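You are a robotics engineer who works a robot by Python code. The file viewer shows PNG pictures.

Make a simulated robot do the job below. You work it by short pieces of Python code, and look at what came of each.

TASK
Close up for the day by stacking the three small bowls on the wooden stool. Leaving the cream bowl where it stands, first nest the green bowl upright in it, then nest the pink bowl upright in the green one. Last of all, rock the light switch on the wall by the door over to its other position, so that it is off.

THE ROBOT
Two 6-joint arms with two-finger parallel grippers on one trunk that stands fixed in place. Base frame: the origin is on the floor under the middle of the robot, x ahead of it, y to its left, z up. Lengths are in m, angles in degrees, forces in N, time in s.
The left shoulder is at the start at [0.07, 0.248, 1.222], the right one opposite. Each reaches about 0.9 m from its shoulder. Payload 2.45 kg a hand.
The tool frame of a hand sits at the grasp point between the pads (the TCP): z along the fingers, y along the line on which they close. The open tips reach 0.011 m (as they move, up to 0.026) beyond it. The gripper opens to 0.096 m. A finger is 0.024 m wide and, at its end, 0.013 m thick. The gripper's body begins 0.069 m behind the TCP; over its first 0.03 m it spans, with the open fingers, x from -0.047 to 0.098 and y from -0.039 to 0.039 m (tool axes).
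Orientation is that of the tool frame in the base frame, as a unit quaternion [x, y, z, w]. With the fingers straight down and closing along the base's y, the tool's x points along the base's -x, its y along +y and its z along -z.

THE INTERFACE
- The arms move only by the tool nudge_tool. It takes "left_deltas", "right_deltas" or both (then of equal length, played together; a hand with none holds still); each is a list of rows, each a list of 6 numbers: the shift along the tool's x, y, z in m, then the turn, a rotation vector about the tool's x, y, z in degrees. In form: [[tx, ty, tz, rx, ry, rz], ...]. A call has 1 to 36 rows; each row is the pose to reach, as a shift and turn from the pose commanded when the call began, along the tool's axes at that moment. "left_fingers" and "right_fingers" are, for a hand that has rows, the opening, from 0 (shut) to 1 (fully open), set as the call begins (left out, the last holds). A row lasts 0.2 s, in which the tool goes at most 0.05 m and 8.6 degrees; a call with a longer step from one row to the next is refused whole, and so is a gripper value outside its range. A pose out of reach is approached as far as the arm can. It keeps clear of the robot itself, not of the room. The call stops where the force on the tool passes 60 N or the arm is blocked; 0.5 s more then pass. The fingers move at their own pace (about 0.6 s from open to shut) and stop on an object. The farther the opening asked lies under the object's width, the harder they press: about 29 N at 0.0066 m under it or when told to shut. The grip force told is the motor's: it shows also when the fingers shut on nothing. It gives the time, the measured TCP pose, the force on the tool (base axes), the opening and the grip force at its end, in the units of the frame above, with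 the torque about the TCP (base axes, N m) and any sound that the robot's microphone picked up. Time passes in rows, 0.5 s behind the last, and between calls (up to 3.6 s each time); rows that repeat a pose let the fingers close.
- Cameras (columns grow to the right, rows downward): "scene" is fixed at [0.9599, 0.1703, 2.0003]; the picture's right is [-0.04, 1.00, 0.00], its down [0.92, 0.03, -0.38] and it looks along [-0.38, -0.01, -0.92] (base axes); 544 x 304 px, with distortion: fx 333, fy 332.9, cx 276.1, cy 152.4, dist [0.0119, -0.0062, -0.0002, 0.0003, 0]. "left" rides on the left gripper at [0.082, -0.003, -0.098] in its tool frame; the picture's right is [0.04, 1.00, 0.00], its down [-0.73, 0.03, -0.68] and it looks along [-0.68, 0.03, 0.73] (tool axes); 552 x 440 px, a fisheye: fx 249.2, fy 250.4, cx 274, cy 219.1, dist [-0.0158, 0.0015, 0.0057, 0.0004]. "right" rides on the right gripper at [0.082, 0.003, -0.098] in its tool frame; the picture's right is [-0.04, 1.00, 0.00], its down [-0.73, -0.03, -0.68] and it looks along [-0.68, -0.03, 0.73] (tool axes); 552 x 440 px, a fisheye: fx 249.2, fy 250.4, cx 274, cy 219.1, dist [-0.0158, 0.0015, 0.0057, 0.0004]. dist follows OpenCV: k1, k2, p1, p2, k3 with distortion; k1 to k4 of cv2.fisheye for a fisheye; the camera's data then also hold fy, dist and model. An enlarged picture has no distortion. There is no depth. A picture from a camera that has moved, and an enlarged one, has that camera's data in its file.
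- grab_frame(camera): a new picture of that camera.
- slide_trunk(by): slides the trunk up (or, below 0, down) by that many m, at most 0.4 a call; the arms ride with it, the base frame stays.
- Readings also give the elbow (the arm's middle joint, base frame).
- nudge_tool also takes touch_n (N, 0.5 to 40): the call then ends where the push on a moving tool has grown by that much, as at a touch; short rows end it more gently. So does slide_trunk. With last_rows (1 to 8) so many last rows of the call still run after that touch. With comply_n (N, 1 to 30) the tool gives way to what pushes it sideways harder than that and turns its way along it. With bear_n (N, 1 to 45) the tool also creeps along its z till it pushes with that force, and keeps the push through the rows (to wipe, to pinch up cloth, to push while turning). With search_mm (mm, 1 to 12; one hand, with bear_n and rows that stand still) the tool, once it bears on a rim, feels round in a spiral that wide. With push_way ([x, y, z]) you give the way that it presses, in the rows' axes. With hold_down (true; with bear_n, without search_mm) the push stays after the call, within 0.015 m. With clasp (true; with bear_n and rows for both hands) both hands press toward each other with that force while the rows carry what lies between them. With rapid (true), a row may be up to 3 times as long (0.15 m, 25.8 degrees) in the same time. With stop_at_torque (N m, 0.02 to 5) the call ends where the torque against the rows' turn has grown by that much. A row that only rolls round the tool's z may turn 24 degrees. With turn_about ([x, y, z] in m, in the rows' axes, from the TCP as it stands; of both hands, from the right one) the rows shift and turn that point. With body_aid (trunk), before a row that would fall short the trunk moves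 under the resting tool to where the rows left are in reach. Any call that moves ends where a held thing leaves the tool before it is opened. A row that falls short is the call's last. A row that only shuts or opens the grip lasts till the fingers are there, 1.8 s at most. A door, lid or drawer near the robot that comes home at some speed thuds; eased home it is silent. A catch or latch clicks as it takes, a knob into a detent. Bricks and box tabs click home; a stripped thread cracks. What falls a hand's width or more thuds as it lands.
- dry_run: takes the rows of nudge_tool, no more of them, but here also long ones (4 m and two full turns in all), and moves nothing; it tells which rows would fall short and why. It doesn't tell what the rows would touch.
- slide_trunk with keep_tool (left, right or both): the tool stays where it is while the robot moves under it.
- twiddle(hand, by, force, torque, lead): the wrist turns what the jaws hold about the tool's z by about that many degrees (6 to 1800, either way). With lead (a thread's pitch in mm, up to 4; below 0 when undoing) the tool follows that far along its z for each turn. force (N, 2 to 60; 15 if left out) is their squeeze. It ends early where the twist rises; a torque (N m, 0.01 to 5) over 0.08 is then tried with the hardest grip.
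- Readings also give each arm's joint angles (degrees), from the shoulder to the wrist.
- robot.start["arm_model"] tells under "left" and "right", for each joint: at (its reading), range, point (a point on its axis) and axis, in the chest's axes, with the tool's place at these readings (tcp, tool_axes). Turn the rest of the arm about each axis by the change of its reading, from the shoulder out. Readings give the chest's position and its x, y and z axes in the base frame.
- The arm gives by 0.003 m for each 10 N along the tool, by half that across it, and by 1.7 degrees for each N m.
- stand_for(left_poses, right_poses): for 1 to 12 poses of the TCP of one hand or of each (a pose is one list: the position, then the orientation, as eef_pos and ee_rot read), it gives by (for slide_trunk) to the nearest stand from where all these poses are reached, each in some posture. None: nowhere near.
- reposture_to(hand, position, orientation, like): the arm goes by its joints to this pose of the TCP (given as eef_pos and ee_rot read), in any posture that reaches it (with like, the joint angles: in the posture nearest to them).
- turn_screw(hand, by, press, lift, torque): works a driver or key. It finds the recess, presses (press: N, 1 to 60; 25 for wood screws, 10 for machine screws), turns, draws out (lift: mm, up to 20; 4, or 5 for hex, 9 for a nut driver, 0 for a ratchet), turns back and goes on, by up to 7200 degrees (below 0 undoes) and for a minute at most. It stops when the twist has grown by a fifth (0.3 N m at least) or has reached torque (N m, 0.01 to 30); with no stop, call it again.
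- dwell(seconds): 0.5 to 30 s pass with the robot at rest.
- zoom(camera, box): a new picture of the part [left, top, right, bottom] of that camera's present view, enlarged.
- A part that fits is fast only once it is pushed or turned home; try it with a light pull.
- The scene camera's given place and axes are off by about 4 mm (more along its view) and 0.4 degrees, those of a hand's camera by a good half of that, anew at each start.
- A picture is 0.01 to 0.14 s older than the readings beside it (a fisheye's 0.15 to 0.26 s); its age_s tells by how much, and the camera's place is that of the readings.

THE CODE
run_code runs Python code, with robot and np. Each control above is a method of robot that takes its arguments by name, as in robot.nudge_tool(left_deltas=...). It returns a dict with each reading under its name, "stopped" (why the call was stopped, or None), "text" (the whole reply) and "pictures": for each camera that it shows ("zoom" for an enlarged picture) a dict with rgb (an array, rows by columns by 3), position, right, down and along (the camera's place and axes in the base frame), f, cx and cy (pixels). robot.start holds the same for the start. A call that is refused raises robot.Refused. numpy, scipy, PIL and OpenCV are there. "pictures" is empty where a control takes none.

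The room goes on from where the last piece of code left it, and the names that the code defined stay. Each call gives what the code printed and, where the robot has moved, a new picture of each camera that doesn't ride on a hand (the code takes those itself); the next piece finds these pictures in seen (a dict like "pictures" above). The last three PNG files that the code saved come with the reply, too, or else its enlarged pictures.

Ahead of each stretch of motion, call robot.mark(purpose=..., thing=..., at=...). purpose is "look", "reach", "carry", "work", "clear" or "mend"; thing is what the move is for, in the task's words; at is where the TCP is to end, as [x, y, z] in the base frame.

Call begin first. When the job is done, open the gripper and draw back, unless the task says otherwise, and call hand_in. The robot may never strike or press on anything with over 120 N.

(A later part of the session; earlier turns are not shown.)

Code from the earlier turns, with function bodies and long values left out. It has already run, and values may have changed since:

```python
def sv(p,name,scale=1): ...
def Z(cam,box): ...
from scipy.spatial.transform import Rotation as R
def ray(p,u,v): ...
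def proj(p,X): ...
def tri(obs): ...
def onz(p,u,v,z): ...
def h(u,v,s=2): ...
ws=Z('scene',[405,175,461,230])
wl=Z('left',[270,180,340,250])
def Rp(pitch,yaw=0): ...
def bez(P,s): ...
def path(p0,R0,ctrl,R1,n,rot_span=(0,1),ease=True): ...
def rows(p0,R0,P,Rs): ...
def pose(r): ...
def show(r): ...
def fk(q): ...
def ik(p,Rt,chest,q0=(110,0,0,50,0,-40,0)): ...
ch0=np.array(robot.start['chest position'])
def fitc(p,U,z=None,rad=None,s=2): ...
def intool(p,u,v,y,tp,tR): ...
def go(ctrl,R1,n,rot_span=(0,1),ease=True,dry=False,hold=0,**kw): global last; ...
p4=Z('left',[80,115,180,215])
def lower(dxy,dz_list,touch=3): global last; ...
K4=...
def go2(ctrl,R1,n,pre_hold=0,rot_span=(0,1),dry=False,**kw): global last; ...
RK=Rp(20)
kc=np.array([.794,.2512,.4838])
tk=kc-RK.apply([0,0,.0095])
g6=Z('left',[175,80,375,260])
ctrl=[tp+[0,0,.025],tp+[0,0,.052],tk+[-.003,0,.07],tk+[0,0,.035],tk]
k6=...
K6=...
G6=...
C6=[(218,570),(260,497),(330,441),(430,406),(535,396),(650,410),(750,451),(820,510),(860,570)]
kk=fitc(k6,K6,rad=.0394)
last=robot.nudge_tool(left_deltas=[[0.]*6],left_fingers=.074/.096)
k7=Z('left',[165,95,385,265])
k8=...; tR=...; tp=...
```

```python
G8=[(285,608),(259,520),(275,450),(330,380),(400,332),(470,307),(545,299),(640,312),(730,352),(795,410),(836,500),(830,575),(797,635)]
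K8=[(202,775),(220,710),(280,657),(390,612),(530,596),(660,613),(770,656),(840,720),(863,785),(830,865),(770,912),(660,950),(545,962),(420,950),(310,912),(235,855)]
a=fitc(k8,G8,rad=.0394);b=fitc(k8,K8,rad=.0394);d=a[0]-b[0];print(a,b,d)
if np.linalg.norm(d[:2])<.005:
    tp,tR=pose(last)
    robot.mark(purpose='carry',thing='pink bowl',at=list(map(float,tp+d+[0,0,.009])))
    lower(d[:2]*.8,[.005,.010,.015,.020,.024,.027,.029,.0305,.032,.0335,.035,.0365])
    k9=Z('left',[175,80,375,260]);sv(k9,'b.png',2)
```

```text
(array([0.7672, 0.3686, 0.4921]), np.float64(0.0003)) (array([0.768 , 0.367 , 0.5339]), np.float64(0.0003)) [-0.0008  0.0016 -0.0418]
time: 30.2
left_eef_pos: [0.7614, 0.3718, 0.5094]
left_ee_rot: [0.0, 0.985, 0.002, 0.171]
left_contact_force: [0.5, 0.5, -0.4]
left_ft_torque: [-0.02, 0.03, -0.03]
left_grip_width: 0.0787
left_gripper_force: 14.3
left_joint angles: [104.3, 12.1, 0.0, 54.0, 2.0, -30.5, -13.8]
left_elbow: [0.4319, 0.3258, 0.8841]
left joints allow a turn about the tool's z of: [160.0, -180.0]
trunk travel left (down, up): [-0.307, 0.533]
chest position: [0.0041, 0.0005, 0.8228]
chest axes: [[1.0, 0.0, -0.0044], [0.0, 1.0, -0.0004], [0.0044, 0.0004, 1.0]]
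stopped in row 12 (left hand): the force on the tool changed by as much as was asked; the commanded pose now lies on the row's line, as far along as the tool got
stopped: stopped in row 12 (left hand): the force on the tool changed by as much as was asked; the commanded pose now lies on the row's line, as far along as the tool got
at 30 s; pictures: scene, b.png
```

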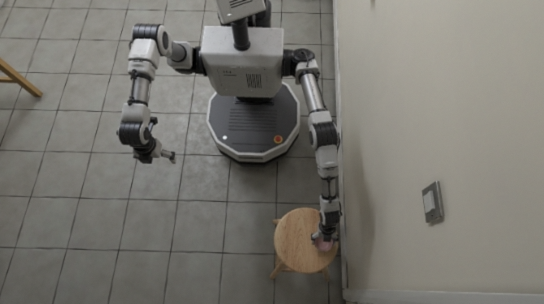

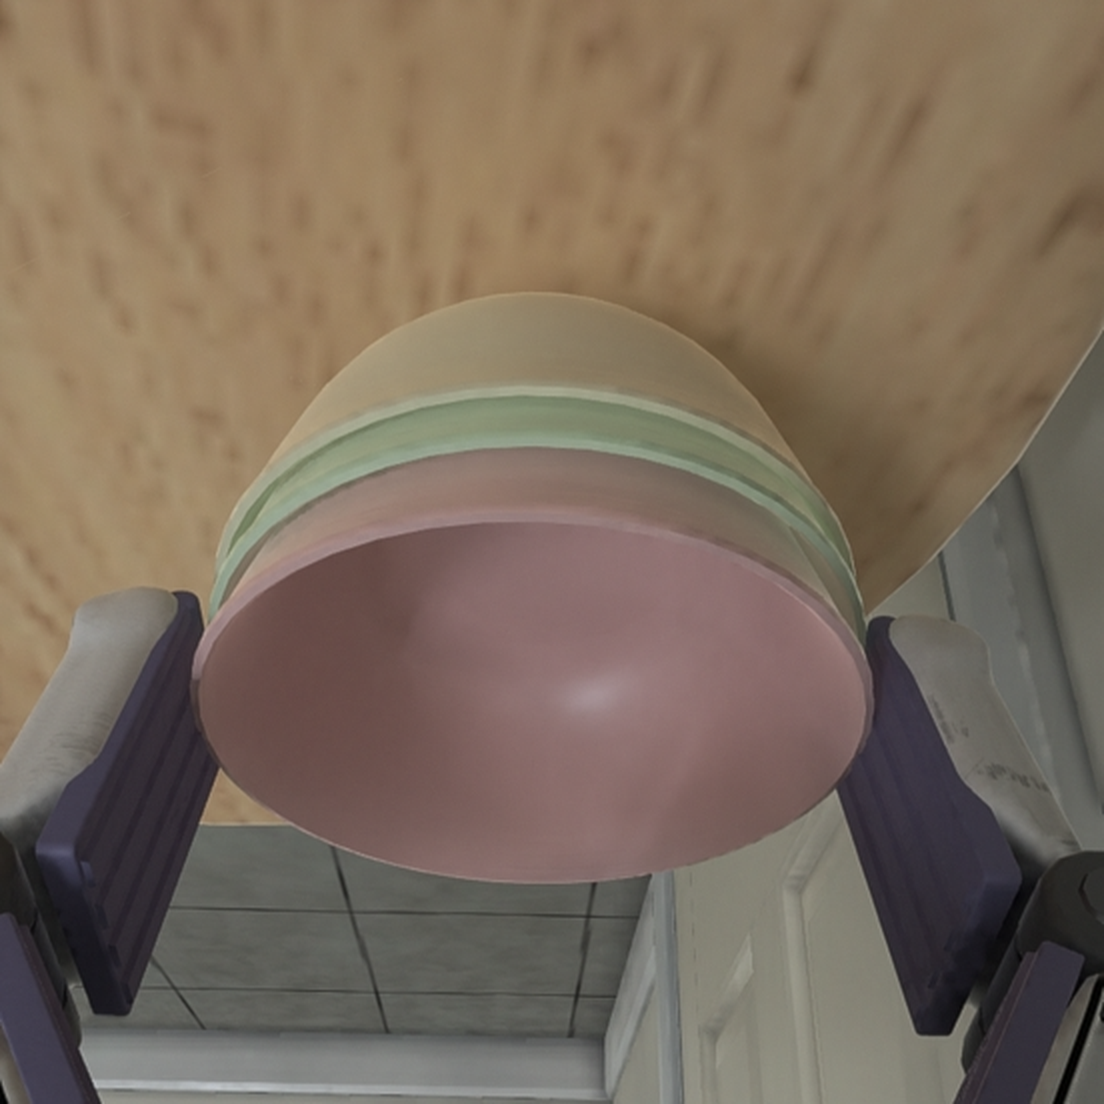

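```python
tp,tR=pose(last)
robot.mark(purpose='clear',thing='pink bowl',at=list(map(float,tp)))
last=robot.nudge_tool(left_deltas=[[0.]*6],left_fingers=1.0);show(last)
k10=Z('left',[175,80,375,260]);sv(k10,'a.png',2)
RS=R.from_euler('x',90,degrees=True)*Rp(20)
print(RS.as_matrix().round(3))
con=np.array([.7455,.531,1.215])
tc=con-RS.apply([.008,0,.026]);print(tc)
ps=tc-[0,.04,0]
print(robot.stand_for(left_poses=[list(tc+[0,.008,0])+list(RS.as_quat()),list(ps)+list(RS.as_quat())])['text'])
for up in (.25,.3,.4):
    p0=tp+[0,0,up]
    P,Rs=path(p0,tR,[[.74,.38,1.15],ps],RS,20)
    q=last['left_joint angles'];print(up)
    for i in range(1,20,2):
        q,e,pt=ik(P[i],Rs[i],ch0+[0,0,up-.4],q);print('  ',P[i].round(3),q.round(0),round(e,4),pt[3].round(2))
```

```text
time: 30.7
left_eef_pos: [0.7612, 0.3722, 0.5089]
left_ee_rot: [0.0, 0.985, 0.001, 0.171]
left_contact_force: [0.9, -0.2, -0.7]
left_mean force: [0.04, -0.52, 0.21]
left_ft_torque: [0.0, 0.01, 0.0]
left_grip_width: 0.0959
left_gripper_force: 0.1
left_joint angles: [104.3, 12.1, 0.0, 53.9, 2.1, -30.6, -13.9]
left_elbow: [0.4319, 0.3258, 0.8841]
left joints allow a turn about the tool's z of: [160.0, -180.0]
trunk travel left (down, up): [-0.307, 0.533]
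chest position: [0.0042, 0.0006, 0.8228]
chest axes: [[1.0, 0.0, -0.0045], [0.0, 1.0, -0.0005], [0.0045, 0.0005, 1.0]]
[[-0.94   0.     0.342]
 [ 0.342  0.     0.94 ]
 [-0.     1.    -0.   ]]
[0.74412502 0.50383183 1.215     ]
by: 0.4
0.25
   [0.761 0.372 0.771] [105.  11.   0.  54.  -3. -31. -10.] 0.0 [0.43 0.32 1.14]
   [0.759 0.373 0.805] [109.  10.   0.  58. -16. -31.   1.] 0.0 [0.43 0.31 1.17]
   [0.756 0.375 0.857] [115.   7.   0.  63. -33. -34.  15.] 0.0 [0.42 0.29 1.2 ]
   [0.753 0.38  0.923] [121.   3.   0.  65. -48. -42.  24.] 0.0 [0.41 0.27 1.24]
   [0.749 0.387 0.996] [125.   0.   0.  66. -59. -51.  27.] 0.0 [0.4  0.25 1.26]
   [0.746 0.399 1.068] [128.  -2.   0.  65. -69. -59.  27.] 0.0 [0.38 0.24 1.28]
   [0.744 0.415 1.132] [130.  -2.   0.  64. -80. -65.  25.] 0.0 [0.38 0.24 1.29]
   [0.743 0.436 1.18 ] [131.  -1.   0.  63. -89. -69.  24.] 0.0 [0.37 0.24 1.3 ]
   [0.744 0.455 1.207] [131.   1.   0.  63. -97. -70.  23.] 0.0 [0.37 0.26 1.3 ]
   [0.744 0.464 1.215] [131.   2.   0.  63. -99. -70.  23.] 0.0 [0.37 0.26 1.3 ]
0.3
   [0.761 0.372 0.82 ] [105.  11.   0.  54.  -2. -31. -10.] 0.0 [0.43 0.32 1.19]
   [0.759 0.373 0.85 ] [109.  10.   0.  58. -16. -31.   1.] 0.0 [0.43 0.31 1.22]
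   [0.756 0.375 0.897] [114.   7.   0.  62. -34. -34.  15.] 0.0 [0.42 0.29 1.25]
   [0.753 0.38  0.956] [119.   3.   0.  65. -49. -41.  26.] 0.0 [0.41 0.27 1.28]
   [0.749 0.388 1.021] [123.   0.   0.  66. -61. -50.  31.] 0.0 [0.4  0.25 1.3 ]
   [0.746 0.4   1.086] [126.  -2.   0.  67. -72. -58.  32.] 0.0 [0.39 0.24 1.32]
   [0.744 0.417 1.142] [127.  -2.   0.  67. -82. -64.  31.] 0.0 [0.39 0.24 1.33]
   [0.743 0.437 1.185] [128.  -0.   0.  67. -92. -69.  30.] 0.0 [0.38 0.25 1.33]
   [0.744 0.456 1.208] [128.   1.   0.  66. -99. -71.  29.] 0.0 [0.38 0.26 1.33]
   [0.744 0.464 1.215] [ 128.    2.    0.   66. -102.  -71.   29.] 0.0 [0.38 0.26 1.33]
0.4
   [0.761 0.372 0.917] [104.  11.   0.  54.  -2. -31. -10.] 0.0 [0.43 0.32 1.29]
   [0.759 0.373 0.941] [108.  10.   0.  58. -16. -30.   1.] 0.0 [0.43 0.31 1.31]
   [0.756 0.376 0.977] [112.   7.   0.  62. -34. -32.  17.] 0.0 [0.43 0.29 1.34]
   [0.752 0.381 1.022] [116.   3.   0.  65. -52. -39.  29.] 0.0 [0.42 0.27 1.36]
   [0.748 0.39  1.072] [119.   0.   0.  67. -65. -47.  36.] 0.0 [0.41 0.25 1.38]
   [0.746 0.404 1.121] [120.  -1.   0.  68. -77. -56.  39.] 0.0 [0.41 0.24 1.39]
   [0.744 0.422 1.163] [121.  -1.   0.  69. -87. -64.  41.] 0.0 [0.41 0.24 1.39]
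   [0.743 0.442 1.193] [121.   0.   0.  69. -96. -69.  41.] 0.0 [0.41 0.25 1.39]
   [0.744 0.458 1.21 ] [ 120.    2.    0.   69. -103.  -73.   41.] 0.0 [0.41 0.26 1.39]
   [0.744 0.464 1.215] [ 120.    2.    0.   69. -105.  -74.   40.] 0.0 [0.41 0.26 1.38]
at 31 s; pictures: scene, a.png
```

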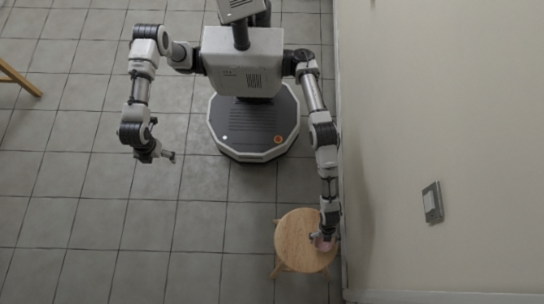

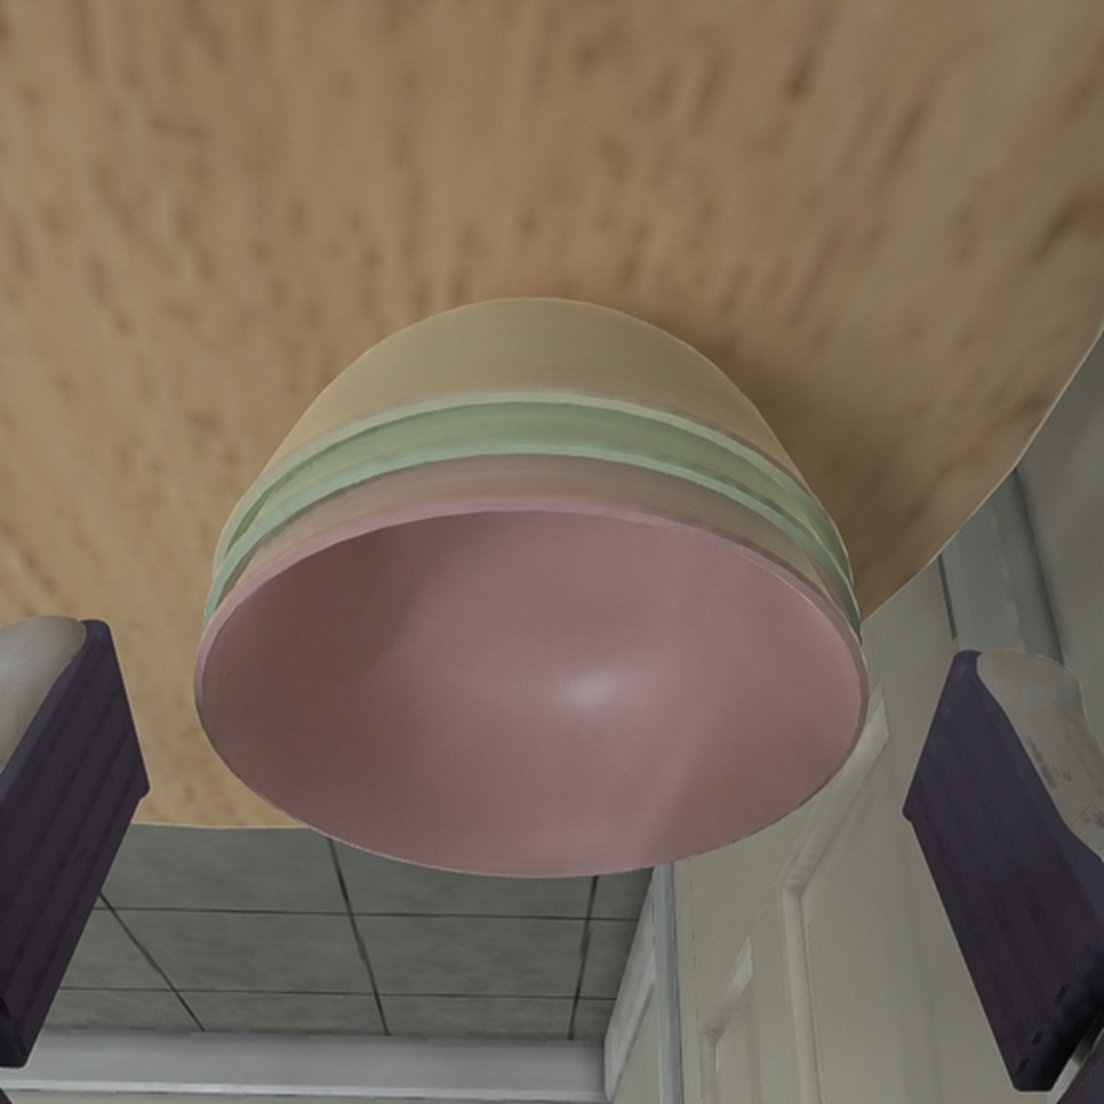

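```python
tp,tR=pose(last)
robot.mark(purpose='clear',thing='pink bowl',at=list(map(float,tp+[0,0,.4])))
last=robot.slide_trunk(by=.4);show(last)
lf=robot.grab_frame(camera='left')['pictures']['left'];u=proj(lf,[.767,.368,.49])[0]
sv(Z('left',[int(u[0]-40),int(u[1]-40),int(u[0]+40),int(u[1]+40)]),'a.png',1.5)
con=np.array([.749,.531,1.212]);tc=con-RS.apply([.008,0,.026]);ps=tc-[0,.04,0]
if not last['stopped']:
    robot.mark(purpose='reach',thing='light switch',at=list(map(float,ps)))
    go2([[.745,.38,1.16],ps],RS,19,left_fingers=0.0);print(ps)
    l7=robot.grab_frame(camera='left')['pictures']['left'];sv(l7,'b.png',2)
    w2=Z('scene',[385,170,461,230]);sv(w2,'c.png',2)
```

```text
time: 36.1
left_eef_pos: [0.762, 0.3713, 0.9089]
left_ee_rot: [0.0, 0.985, 0.001, 0.171]
left_contact_force: [-0.2, 0.1, 0.0]
left_ft_torque: [0.01, 0.0, -0.02]
left_grip_width: 0.0959
left_gripper_force: 0.0
left_joint angles: [104.4, 12.1, 0.0, 54.1, 2.0, -30.4, -13.8]
left_elbow: [0.4379, 0.3278, 1.2823]
trunk travel left (down, up): [-0.707, 0.133]
chest position: [0.0054, 0.0016, 1.2223]
chest axes: [[1.0, 0.0, -0.0046], [0.0, 1.0, -0.0005], [0.0046, 0.0005, 1.0]]
Traceback (most recent call last):
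  File "code25", line 5, in <module>
    sv(Z('left',[int(u[0]-40),int(u[1]-40),int(u[0]+40),int(u[1]+40)]),'a.png',1.5)
       ~^^^^^^^^^^^^^^^^^^^^^^^^^^^^^^^^^^^^^^^^^^^^^^^^^^^^^^^^^^^^^^
  File "code2", line 1, in Z
    def Z(cam,box): return robot.zoom(camera=cam,box=box)['pictures']['zoom']
                           ~~~~~~~~~~^^^^^^^^^^^^^^^^^^^^
Refused: -33 is not a number from 0 to 440
at 36 s; pictures: scene
```

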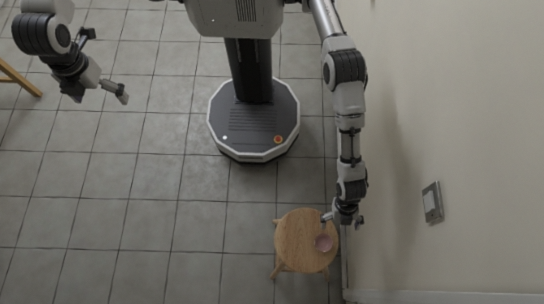

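```python
sv(Z('right',[395,92,443,140]),'a.png',1.5)
con=np.array([.749,.531,1.212]);tc=con-RS.apply([.008,0,.026]);ps=tc-[0,.04,0]
robot.mark(purpose='reach',thing='light switch',at=list(map(float,ps)))
go2([[.745,.38,1.16],ps],RS,19,left_fingers=0.0);print(ps)
w3=Z('left',[205,95,345,235]);sv(w3,'b.png',2)
w2=Z('scene',[385,170,461,230]);sv(w2,'c.png',2)
```

```text
time: 40.2
left_eef_pos: [0.7485, 0.4648, 1.2143]
left_ee_rot: [0.123, 0.697, 0.695, 0.124]
left_contact_force: [0.2, 0.1, 0.2]
left_ft_torque: [-0.01, 0.04, 0.0]
left_grip_width: 0.0
left_gripper_force: 23.4
left_joint angles: [120.7, 2.4, 0.0, 69.1, -105.1, -73.5, 40.9]
left_elbow: [0.4105, 0.2648, 1.3865]
left joints allow a turn about the tool's z of: [210.0, -130.0]
trunk travel left (down, up): [-0.707, 0.133]
chest position: [0.005, 0.0013, 1.2223]
chest axes: [[1.0, 0.0, -0.0044], [0.0, 1.0, -0.0003], [0.0044, 0.0003, 1.0]]
stopped: None
[0.74762502 0.46383183 1.212     ]
at 40 s; pictures: scene, a.png, b.png, c.png
```

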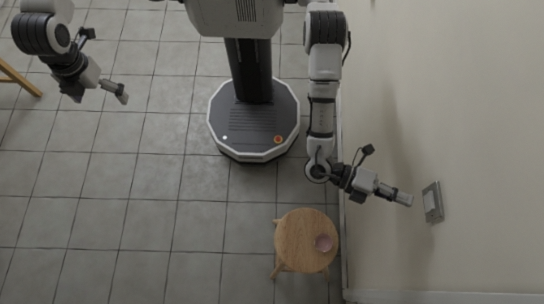

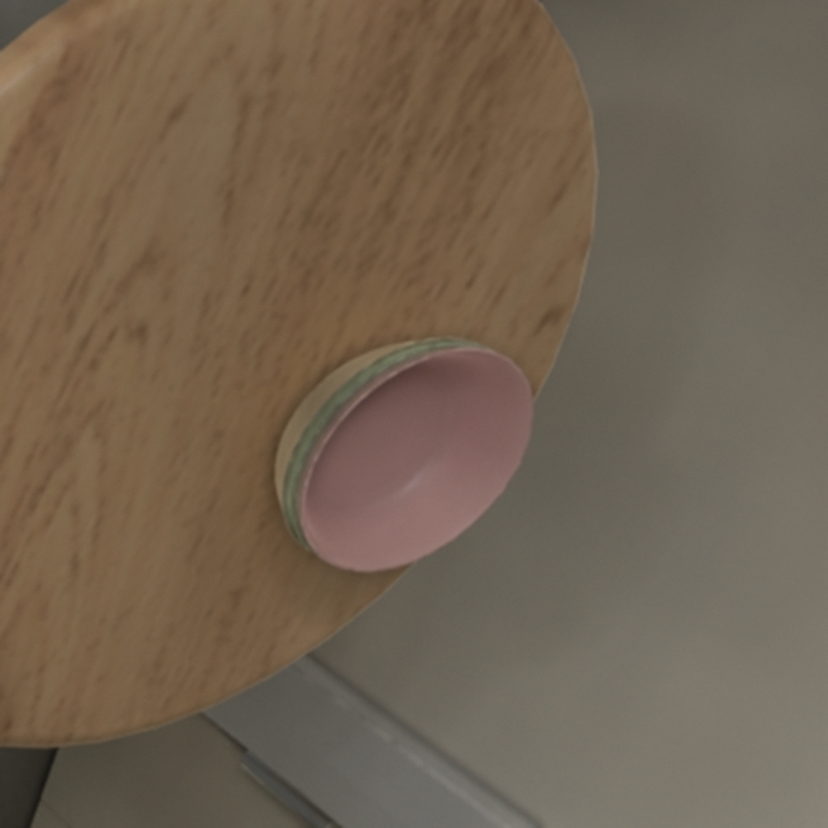

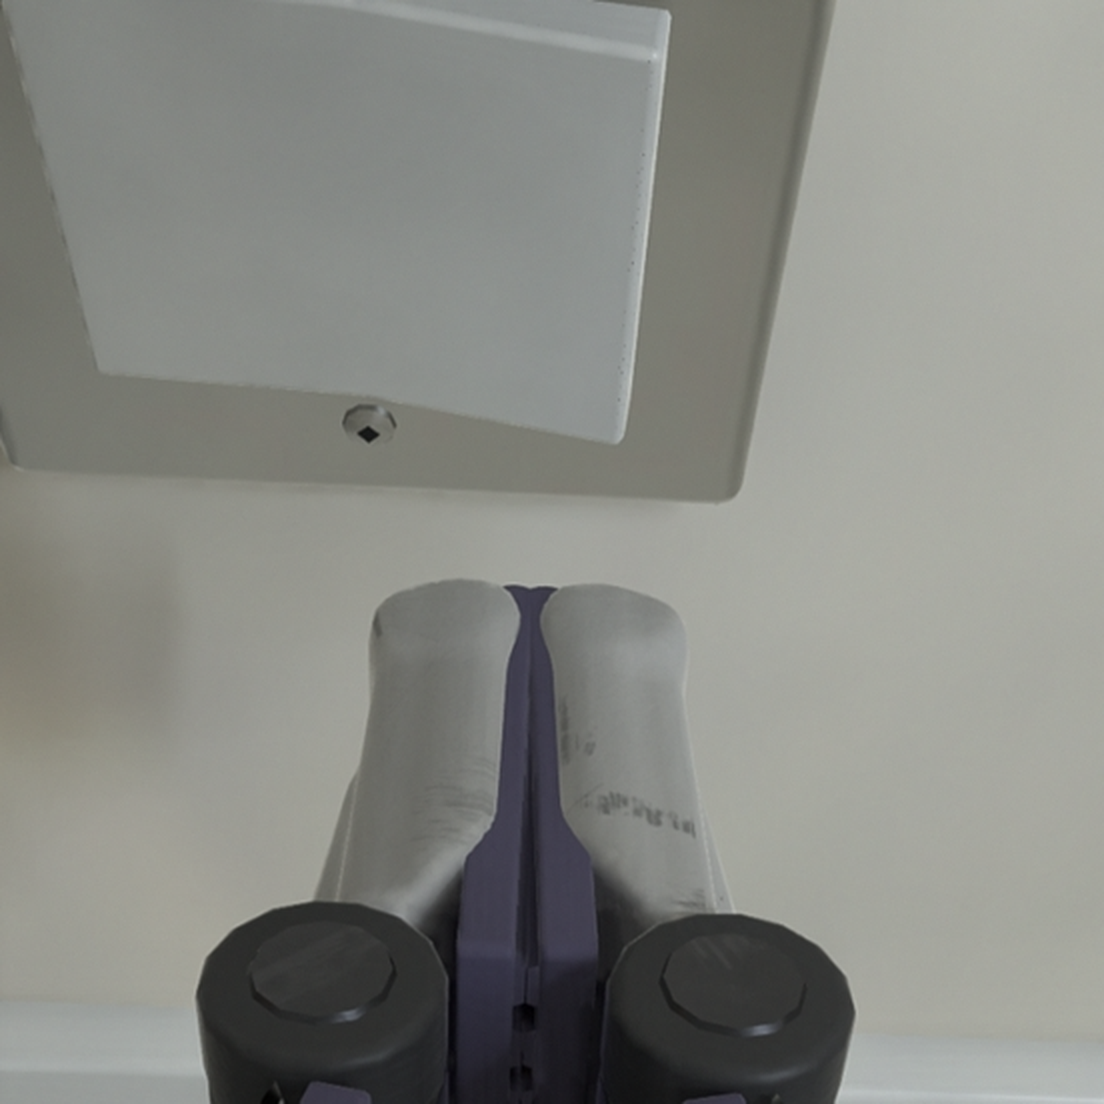

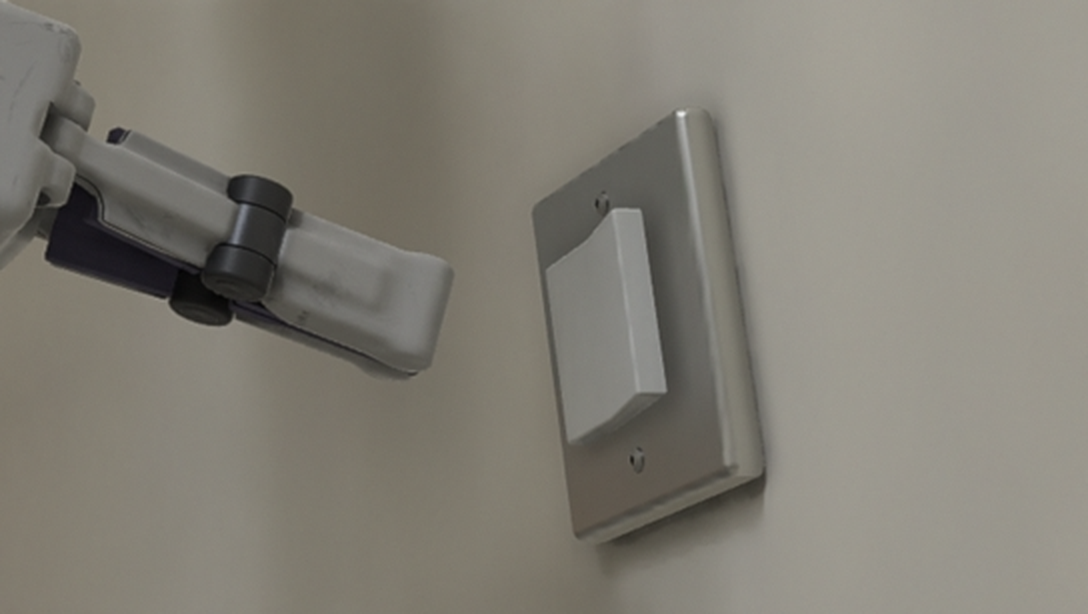

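```python
for n,a,b,c in [('top near',(509,173),(433,595),(655,58)),('top far',(535,374),(399,824),(620,443)),('top near back',(539,173),(476,598),(671,12))]:
    print(n,tri([(wl,*h(*b)),(w3,*h(*c))]),tri([(ws,*h(*a)),(w3,*h(*c))]))
print('screw far',tri([(ws,*h(531,446)),(w3,*h(368,433))]))
print('bot far',tri([(ws,*h(460,428)),(w3,*h(100,372))]))
tp,tR=pose(last);print('tip edge',tp+tR.apply([.011,0,.025]))
```

```text
top near (array([0.72617612, 0.52944875, 1.2208772 ]), [0.0005, 0.0005]) (array([0.72468228, 0.53108902, 1.22154646]), [0.002, 0.002])
top far (array([0.76819393, 0.52931182, 1.22136339]), [0.0005, 0.0005]) (array([0.76776303, 0.53083522, 1.22166209]), [0.0011, 0.0011])
top near back (array([0.72557523, 0.53474771, 1.22209775]), [0.0003, 0.0003]) (array([0.72478834, 0.53702253, 1.22289129]), [0.0019, 0.0019])
screw far (array([0.77707404, 0.53999697, 1.19496   ]), [0.0012, 0.0012])
bot far (array([0.76732781, 0.53708386, 1.16811998]), [0.001, 0.001])
tip edge [0.74677289 0.49205821 1.21421577]
at 40 s; pictures: none, as the robot has not moved
```

```python
tp,tR=pose(last)
robot.mark(purpose='work',thing='light switch',at=list(map(float,tp+[0,.044,0])))
ds=[.005,.010,.015,.020,.025,.030,.034,.037,.039,.041,.0425,.044,.0455,.047,.0485]
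P=np.array([tp+[0,d,0] for d in ds])
last=robot.nudge_tool(left_deltas=rows(tp,tR,P,R.concatenate([tR]*len(P))),touch_n=8);show(last)
w4=Z('left',[175,95,345,265]);sv(w4,'b.png',2)
w5=Z('scene',[385,170,461,230]);sv(w5,'c.png',2)
```

```text
time: 43.5
left_eef_pos: [0.7486, 0.5073, 1.2111]
left_ee_rot: [0.123, 0.697, 0.695, 0.126]
left_contact_force: [1.5, -8.0, -1.2]
left_ft_torque: [-0.05, -0.01, 0.02]
left_grip_width: 0.0
left_gripper_force: 23.6
left_joint angles: [120.3, 7.5, 0.0, 68.1, -109.9, -71.5, 40.9]
left_elbow: [0.4063, 0.2995, 1.3822]
left joints allow a turn about the tool's z of: [210.0, -130.0]
trunk travel left (down, up): [-0.707, 0.133]
chest position: [0.0058, -0.0016, 1.2213]
chest axes: [[1.0, -0.0005, -0.0046], [0.0005, 1.0, 0.0009], [0.0046, -0.0009, 1.0]]
heard: click
at 44 s; pictures: scene, b.png, c.png
```

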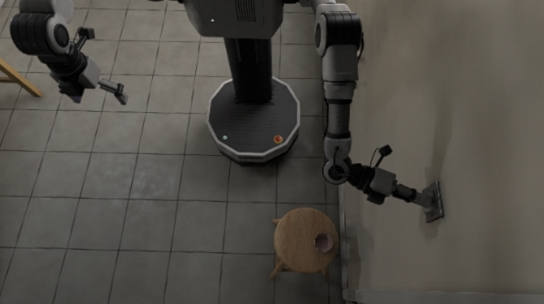

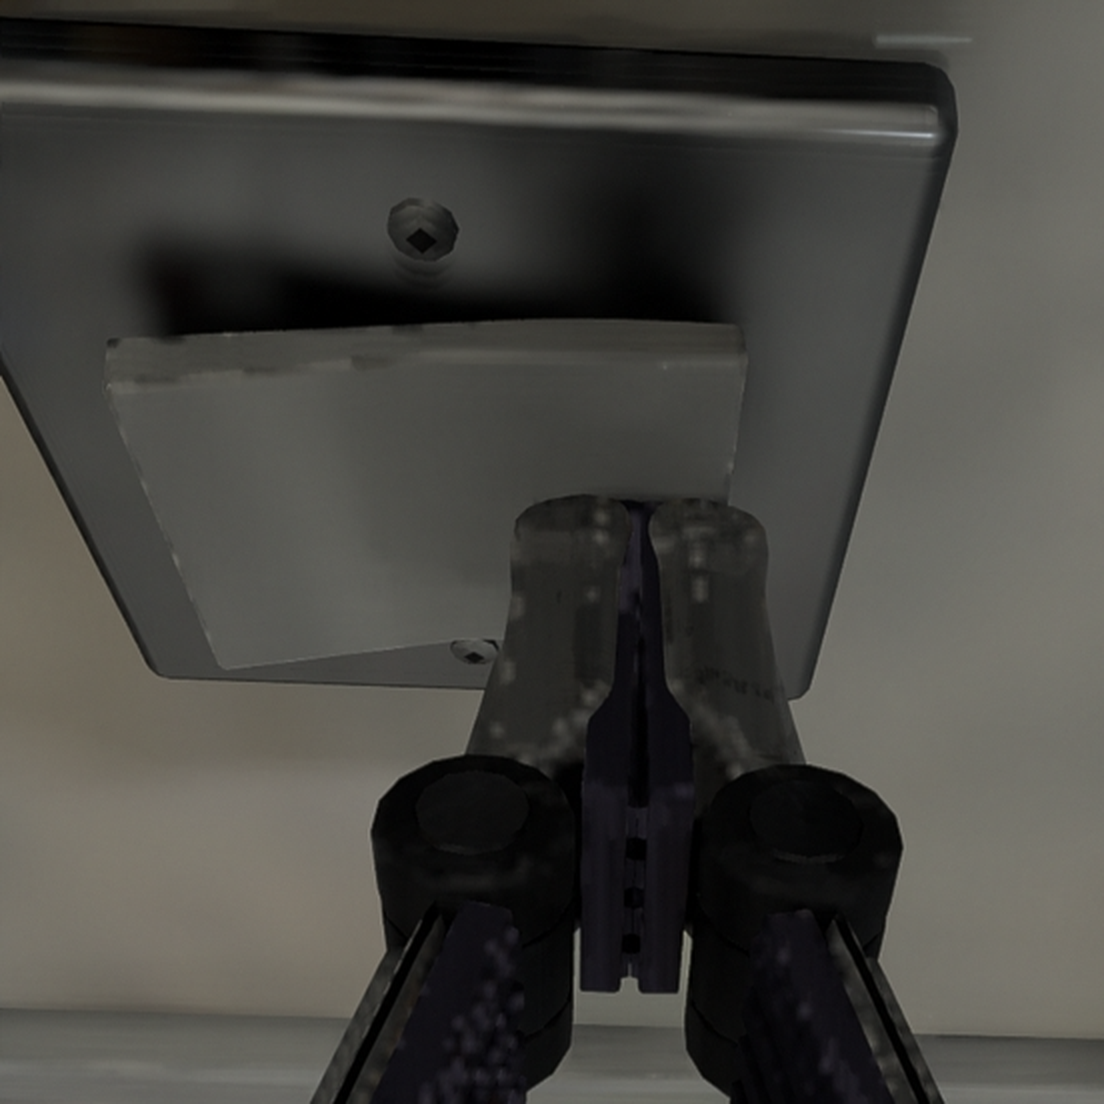

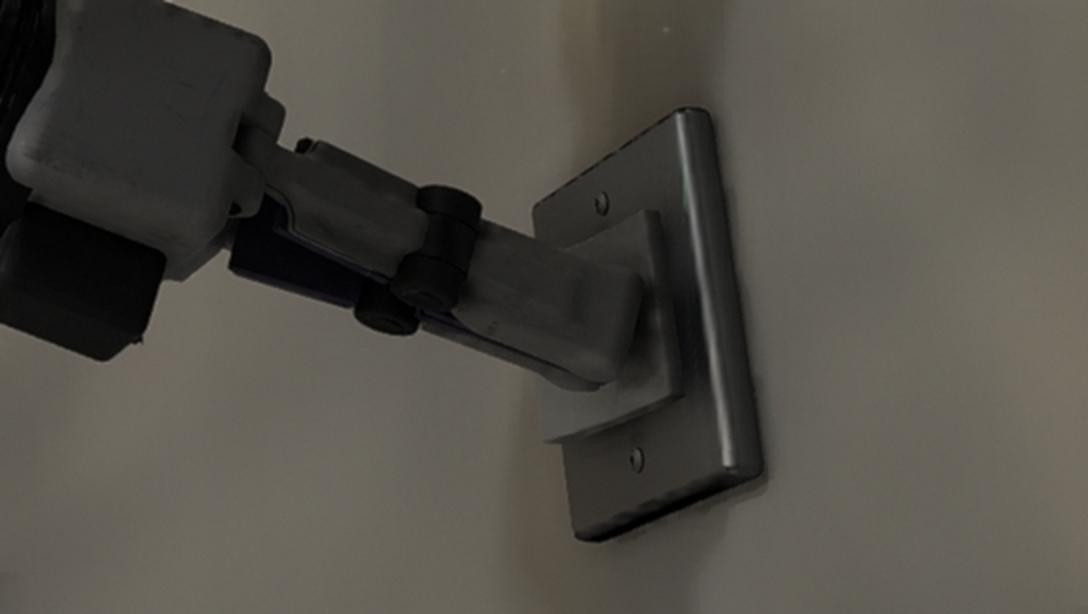

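```python
tp,tR=pose(last)
end=tp-tR.apply([0,0,.14])
robot.mark(purpose='clear',thing='light switch',at=list(map(float,end)))
go2([tp-tR.apply([0,0,.035])],tR,3)
go2([end],tR,6,left_fingers=1.0)
sv(Z('scene',[405,175,461,230]),'a.png',2)
sv(Z('scene',[262,203,352,263]),'b.png',2)
sv(Z('right',[395,92,443,140]),'c.png',1.5)
```

```text
time: 44.8
left_eef_pos: [0.7333, 0.4809, 1.2134]
left_ee_rot: [0.122, 0.697, 0.696, 0.125]
left_contact_force: [0.7, 0.0, -0.6]
left_ft_torque: [0.01, -0.01, 0.03]
left_grip_width: 0.0
left_gripper_force: 23.6
left_joint angles: [122.4, 4.3, 0.0, 73.3, -107.7, -73.7, 43.4]
left_elbow: [0.4028, 0.2751, 1.394]
left joints allow a turn about the tool's z of: [210.0, -130.0]
trunk travel left (down, up): [-0.707, 0.133]
chest position: [0.006, 0.0008, 1.2219]
chest axes: [[1.0, 0.0, -0.0044], [0.0, 1.0, -0.0007], [0.0044, 0.0007, 1.0]]
stopped: None
time: 46.4
left_eef_pos: [0.7033, 0.3736, 1.2114]
left_ee_rot: [0.125, 0.697, 0.695, 0.124]
left_contact_force: [0.3, 0.3, 0.3]
left_ft_torque: [0.01, -0.03, 0.01]
left_grip_width: 0.096
left_gripper_force: 0.1
left_joint angles: [126.3, -8.6, 0.0, 82.0, -96.2, -77.1, 47.6]
left_elbow: [0.3883, 0.1906, 1.4153]
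left joints allow a turn about the tool's z of: [220.0, -120.0]
trunk travel left (down, up): [-0.707, 0.133]
chest position: [0.0053, -0.0019, 1.2213]
chest axes: [[1.0, 0.0001, -0.0041], [-0.0001, 1.0, 0.0004], [0.0041, -0.0004, 1.0]]
stopped: None
at 46 s; pictures: scene, a.png, b.png, c.png
```

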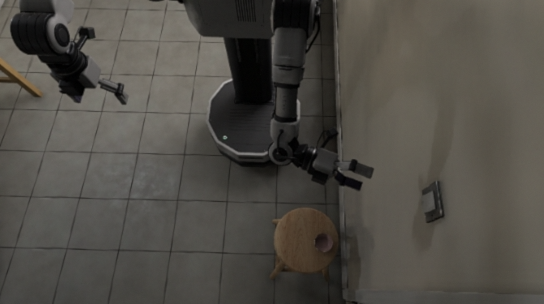

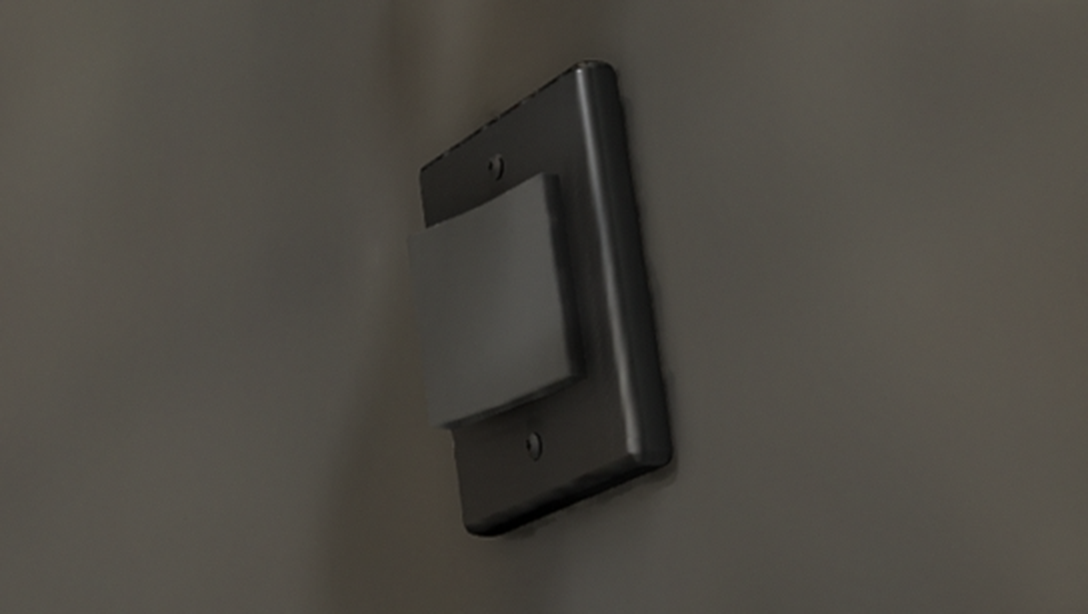

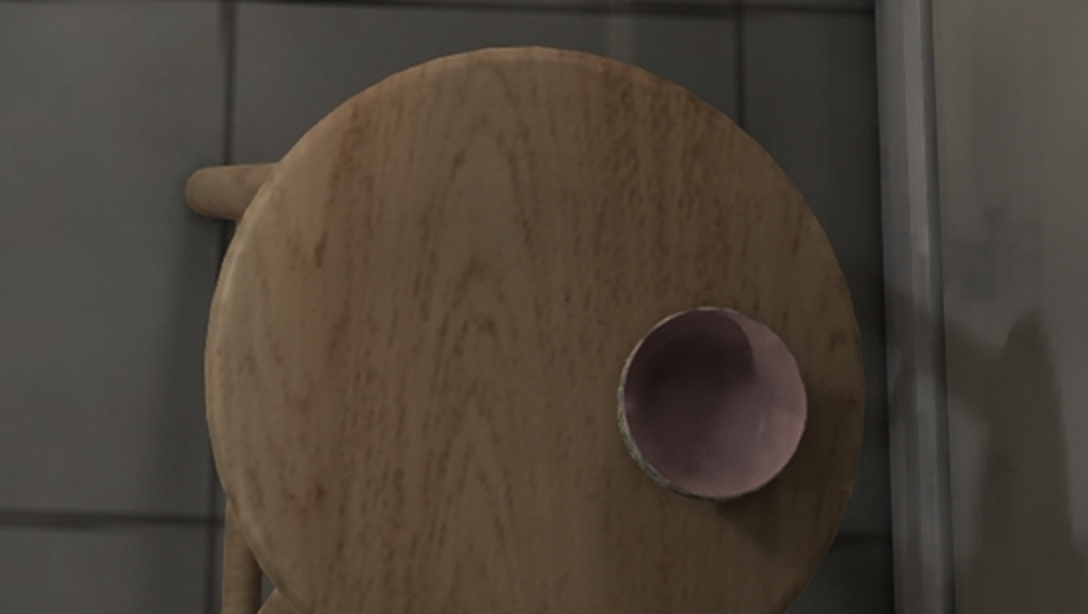

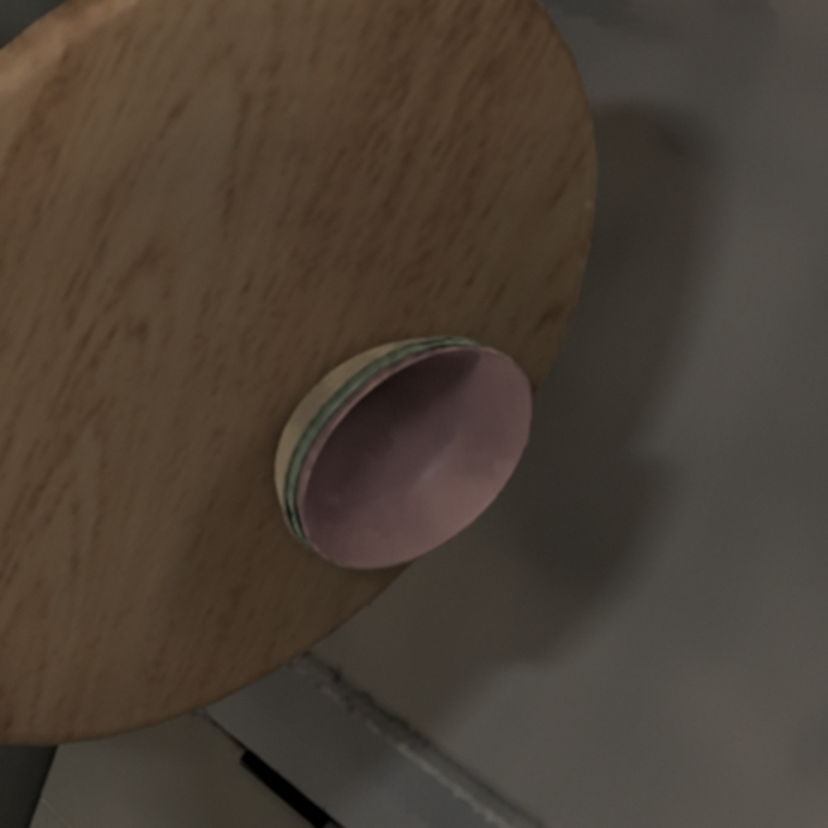

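Request:
hand_in()

```text
Handed in.
```

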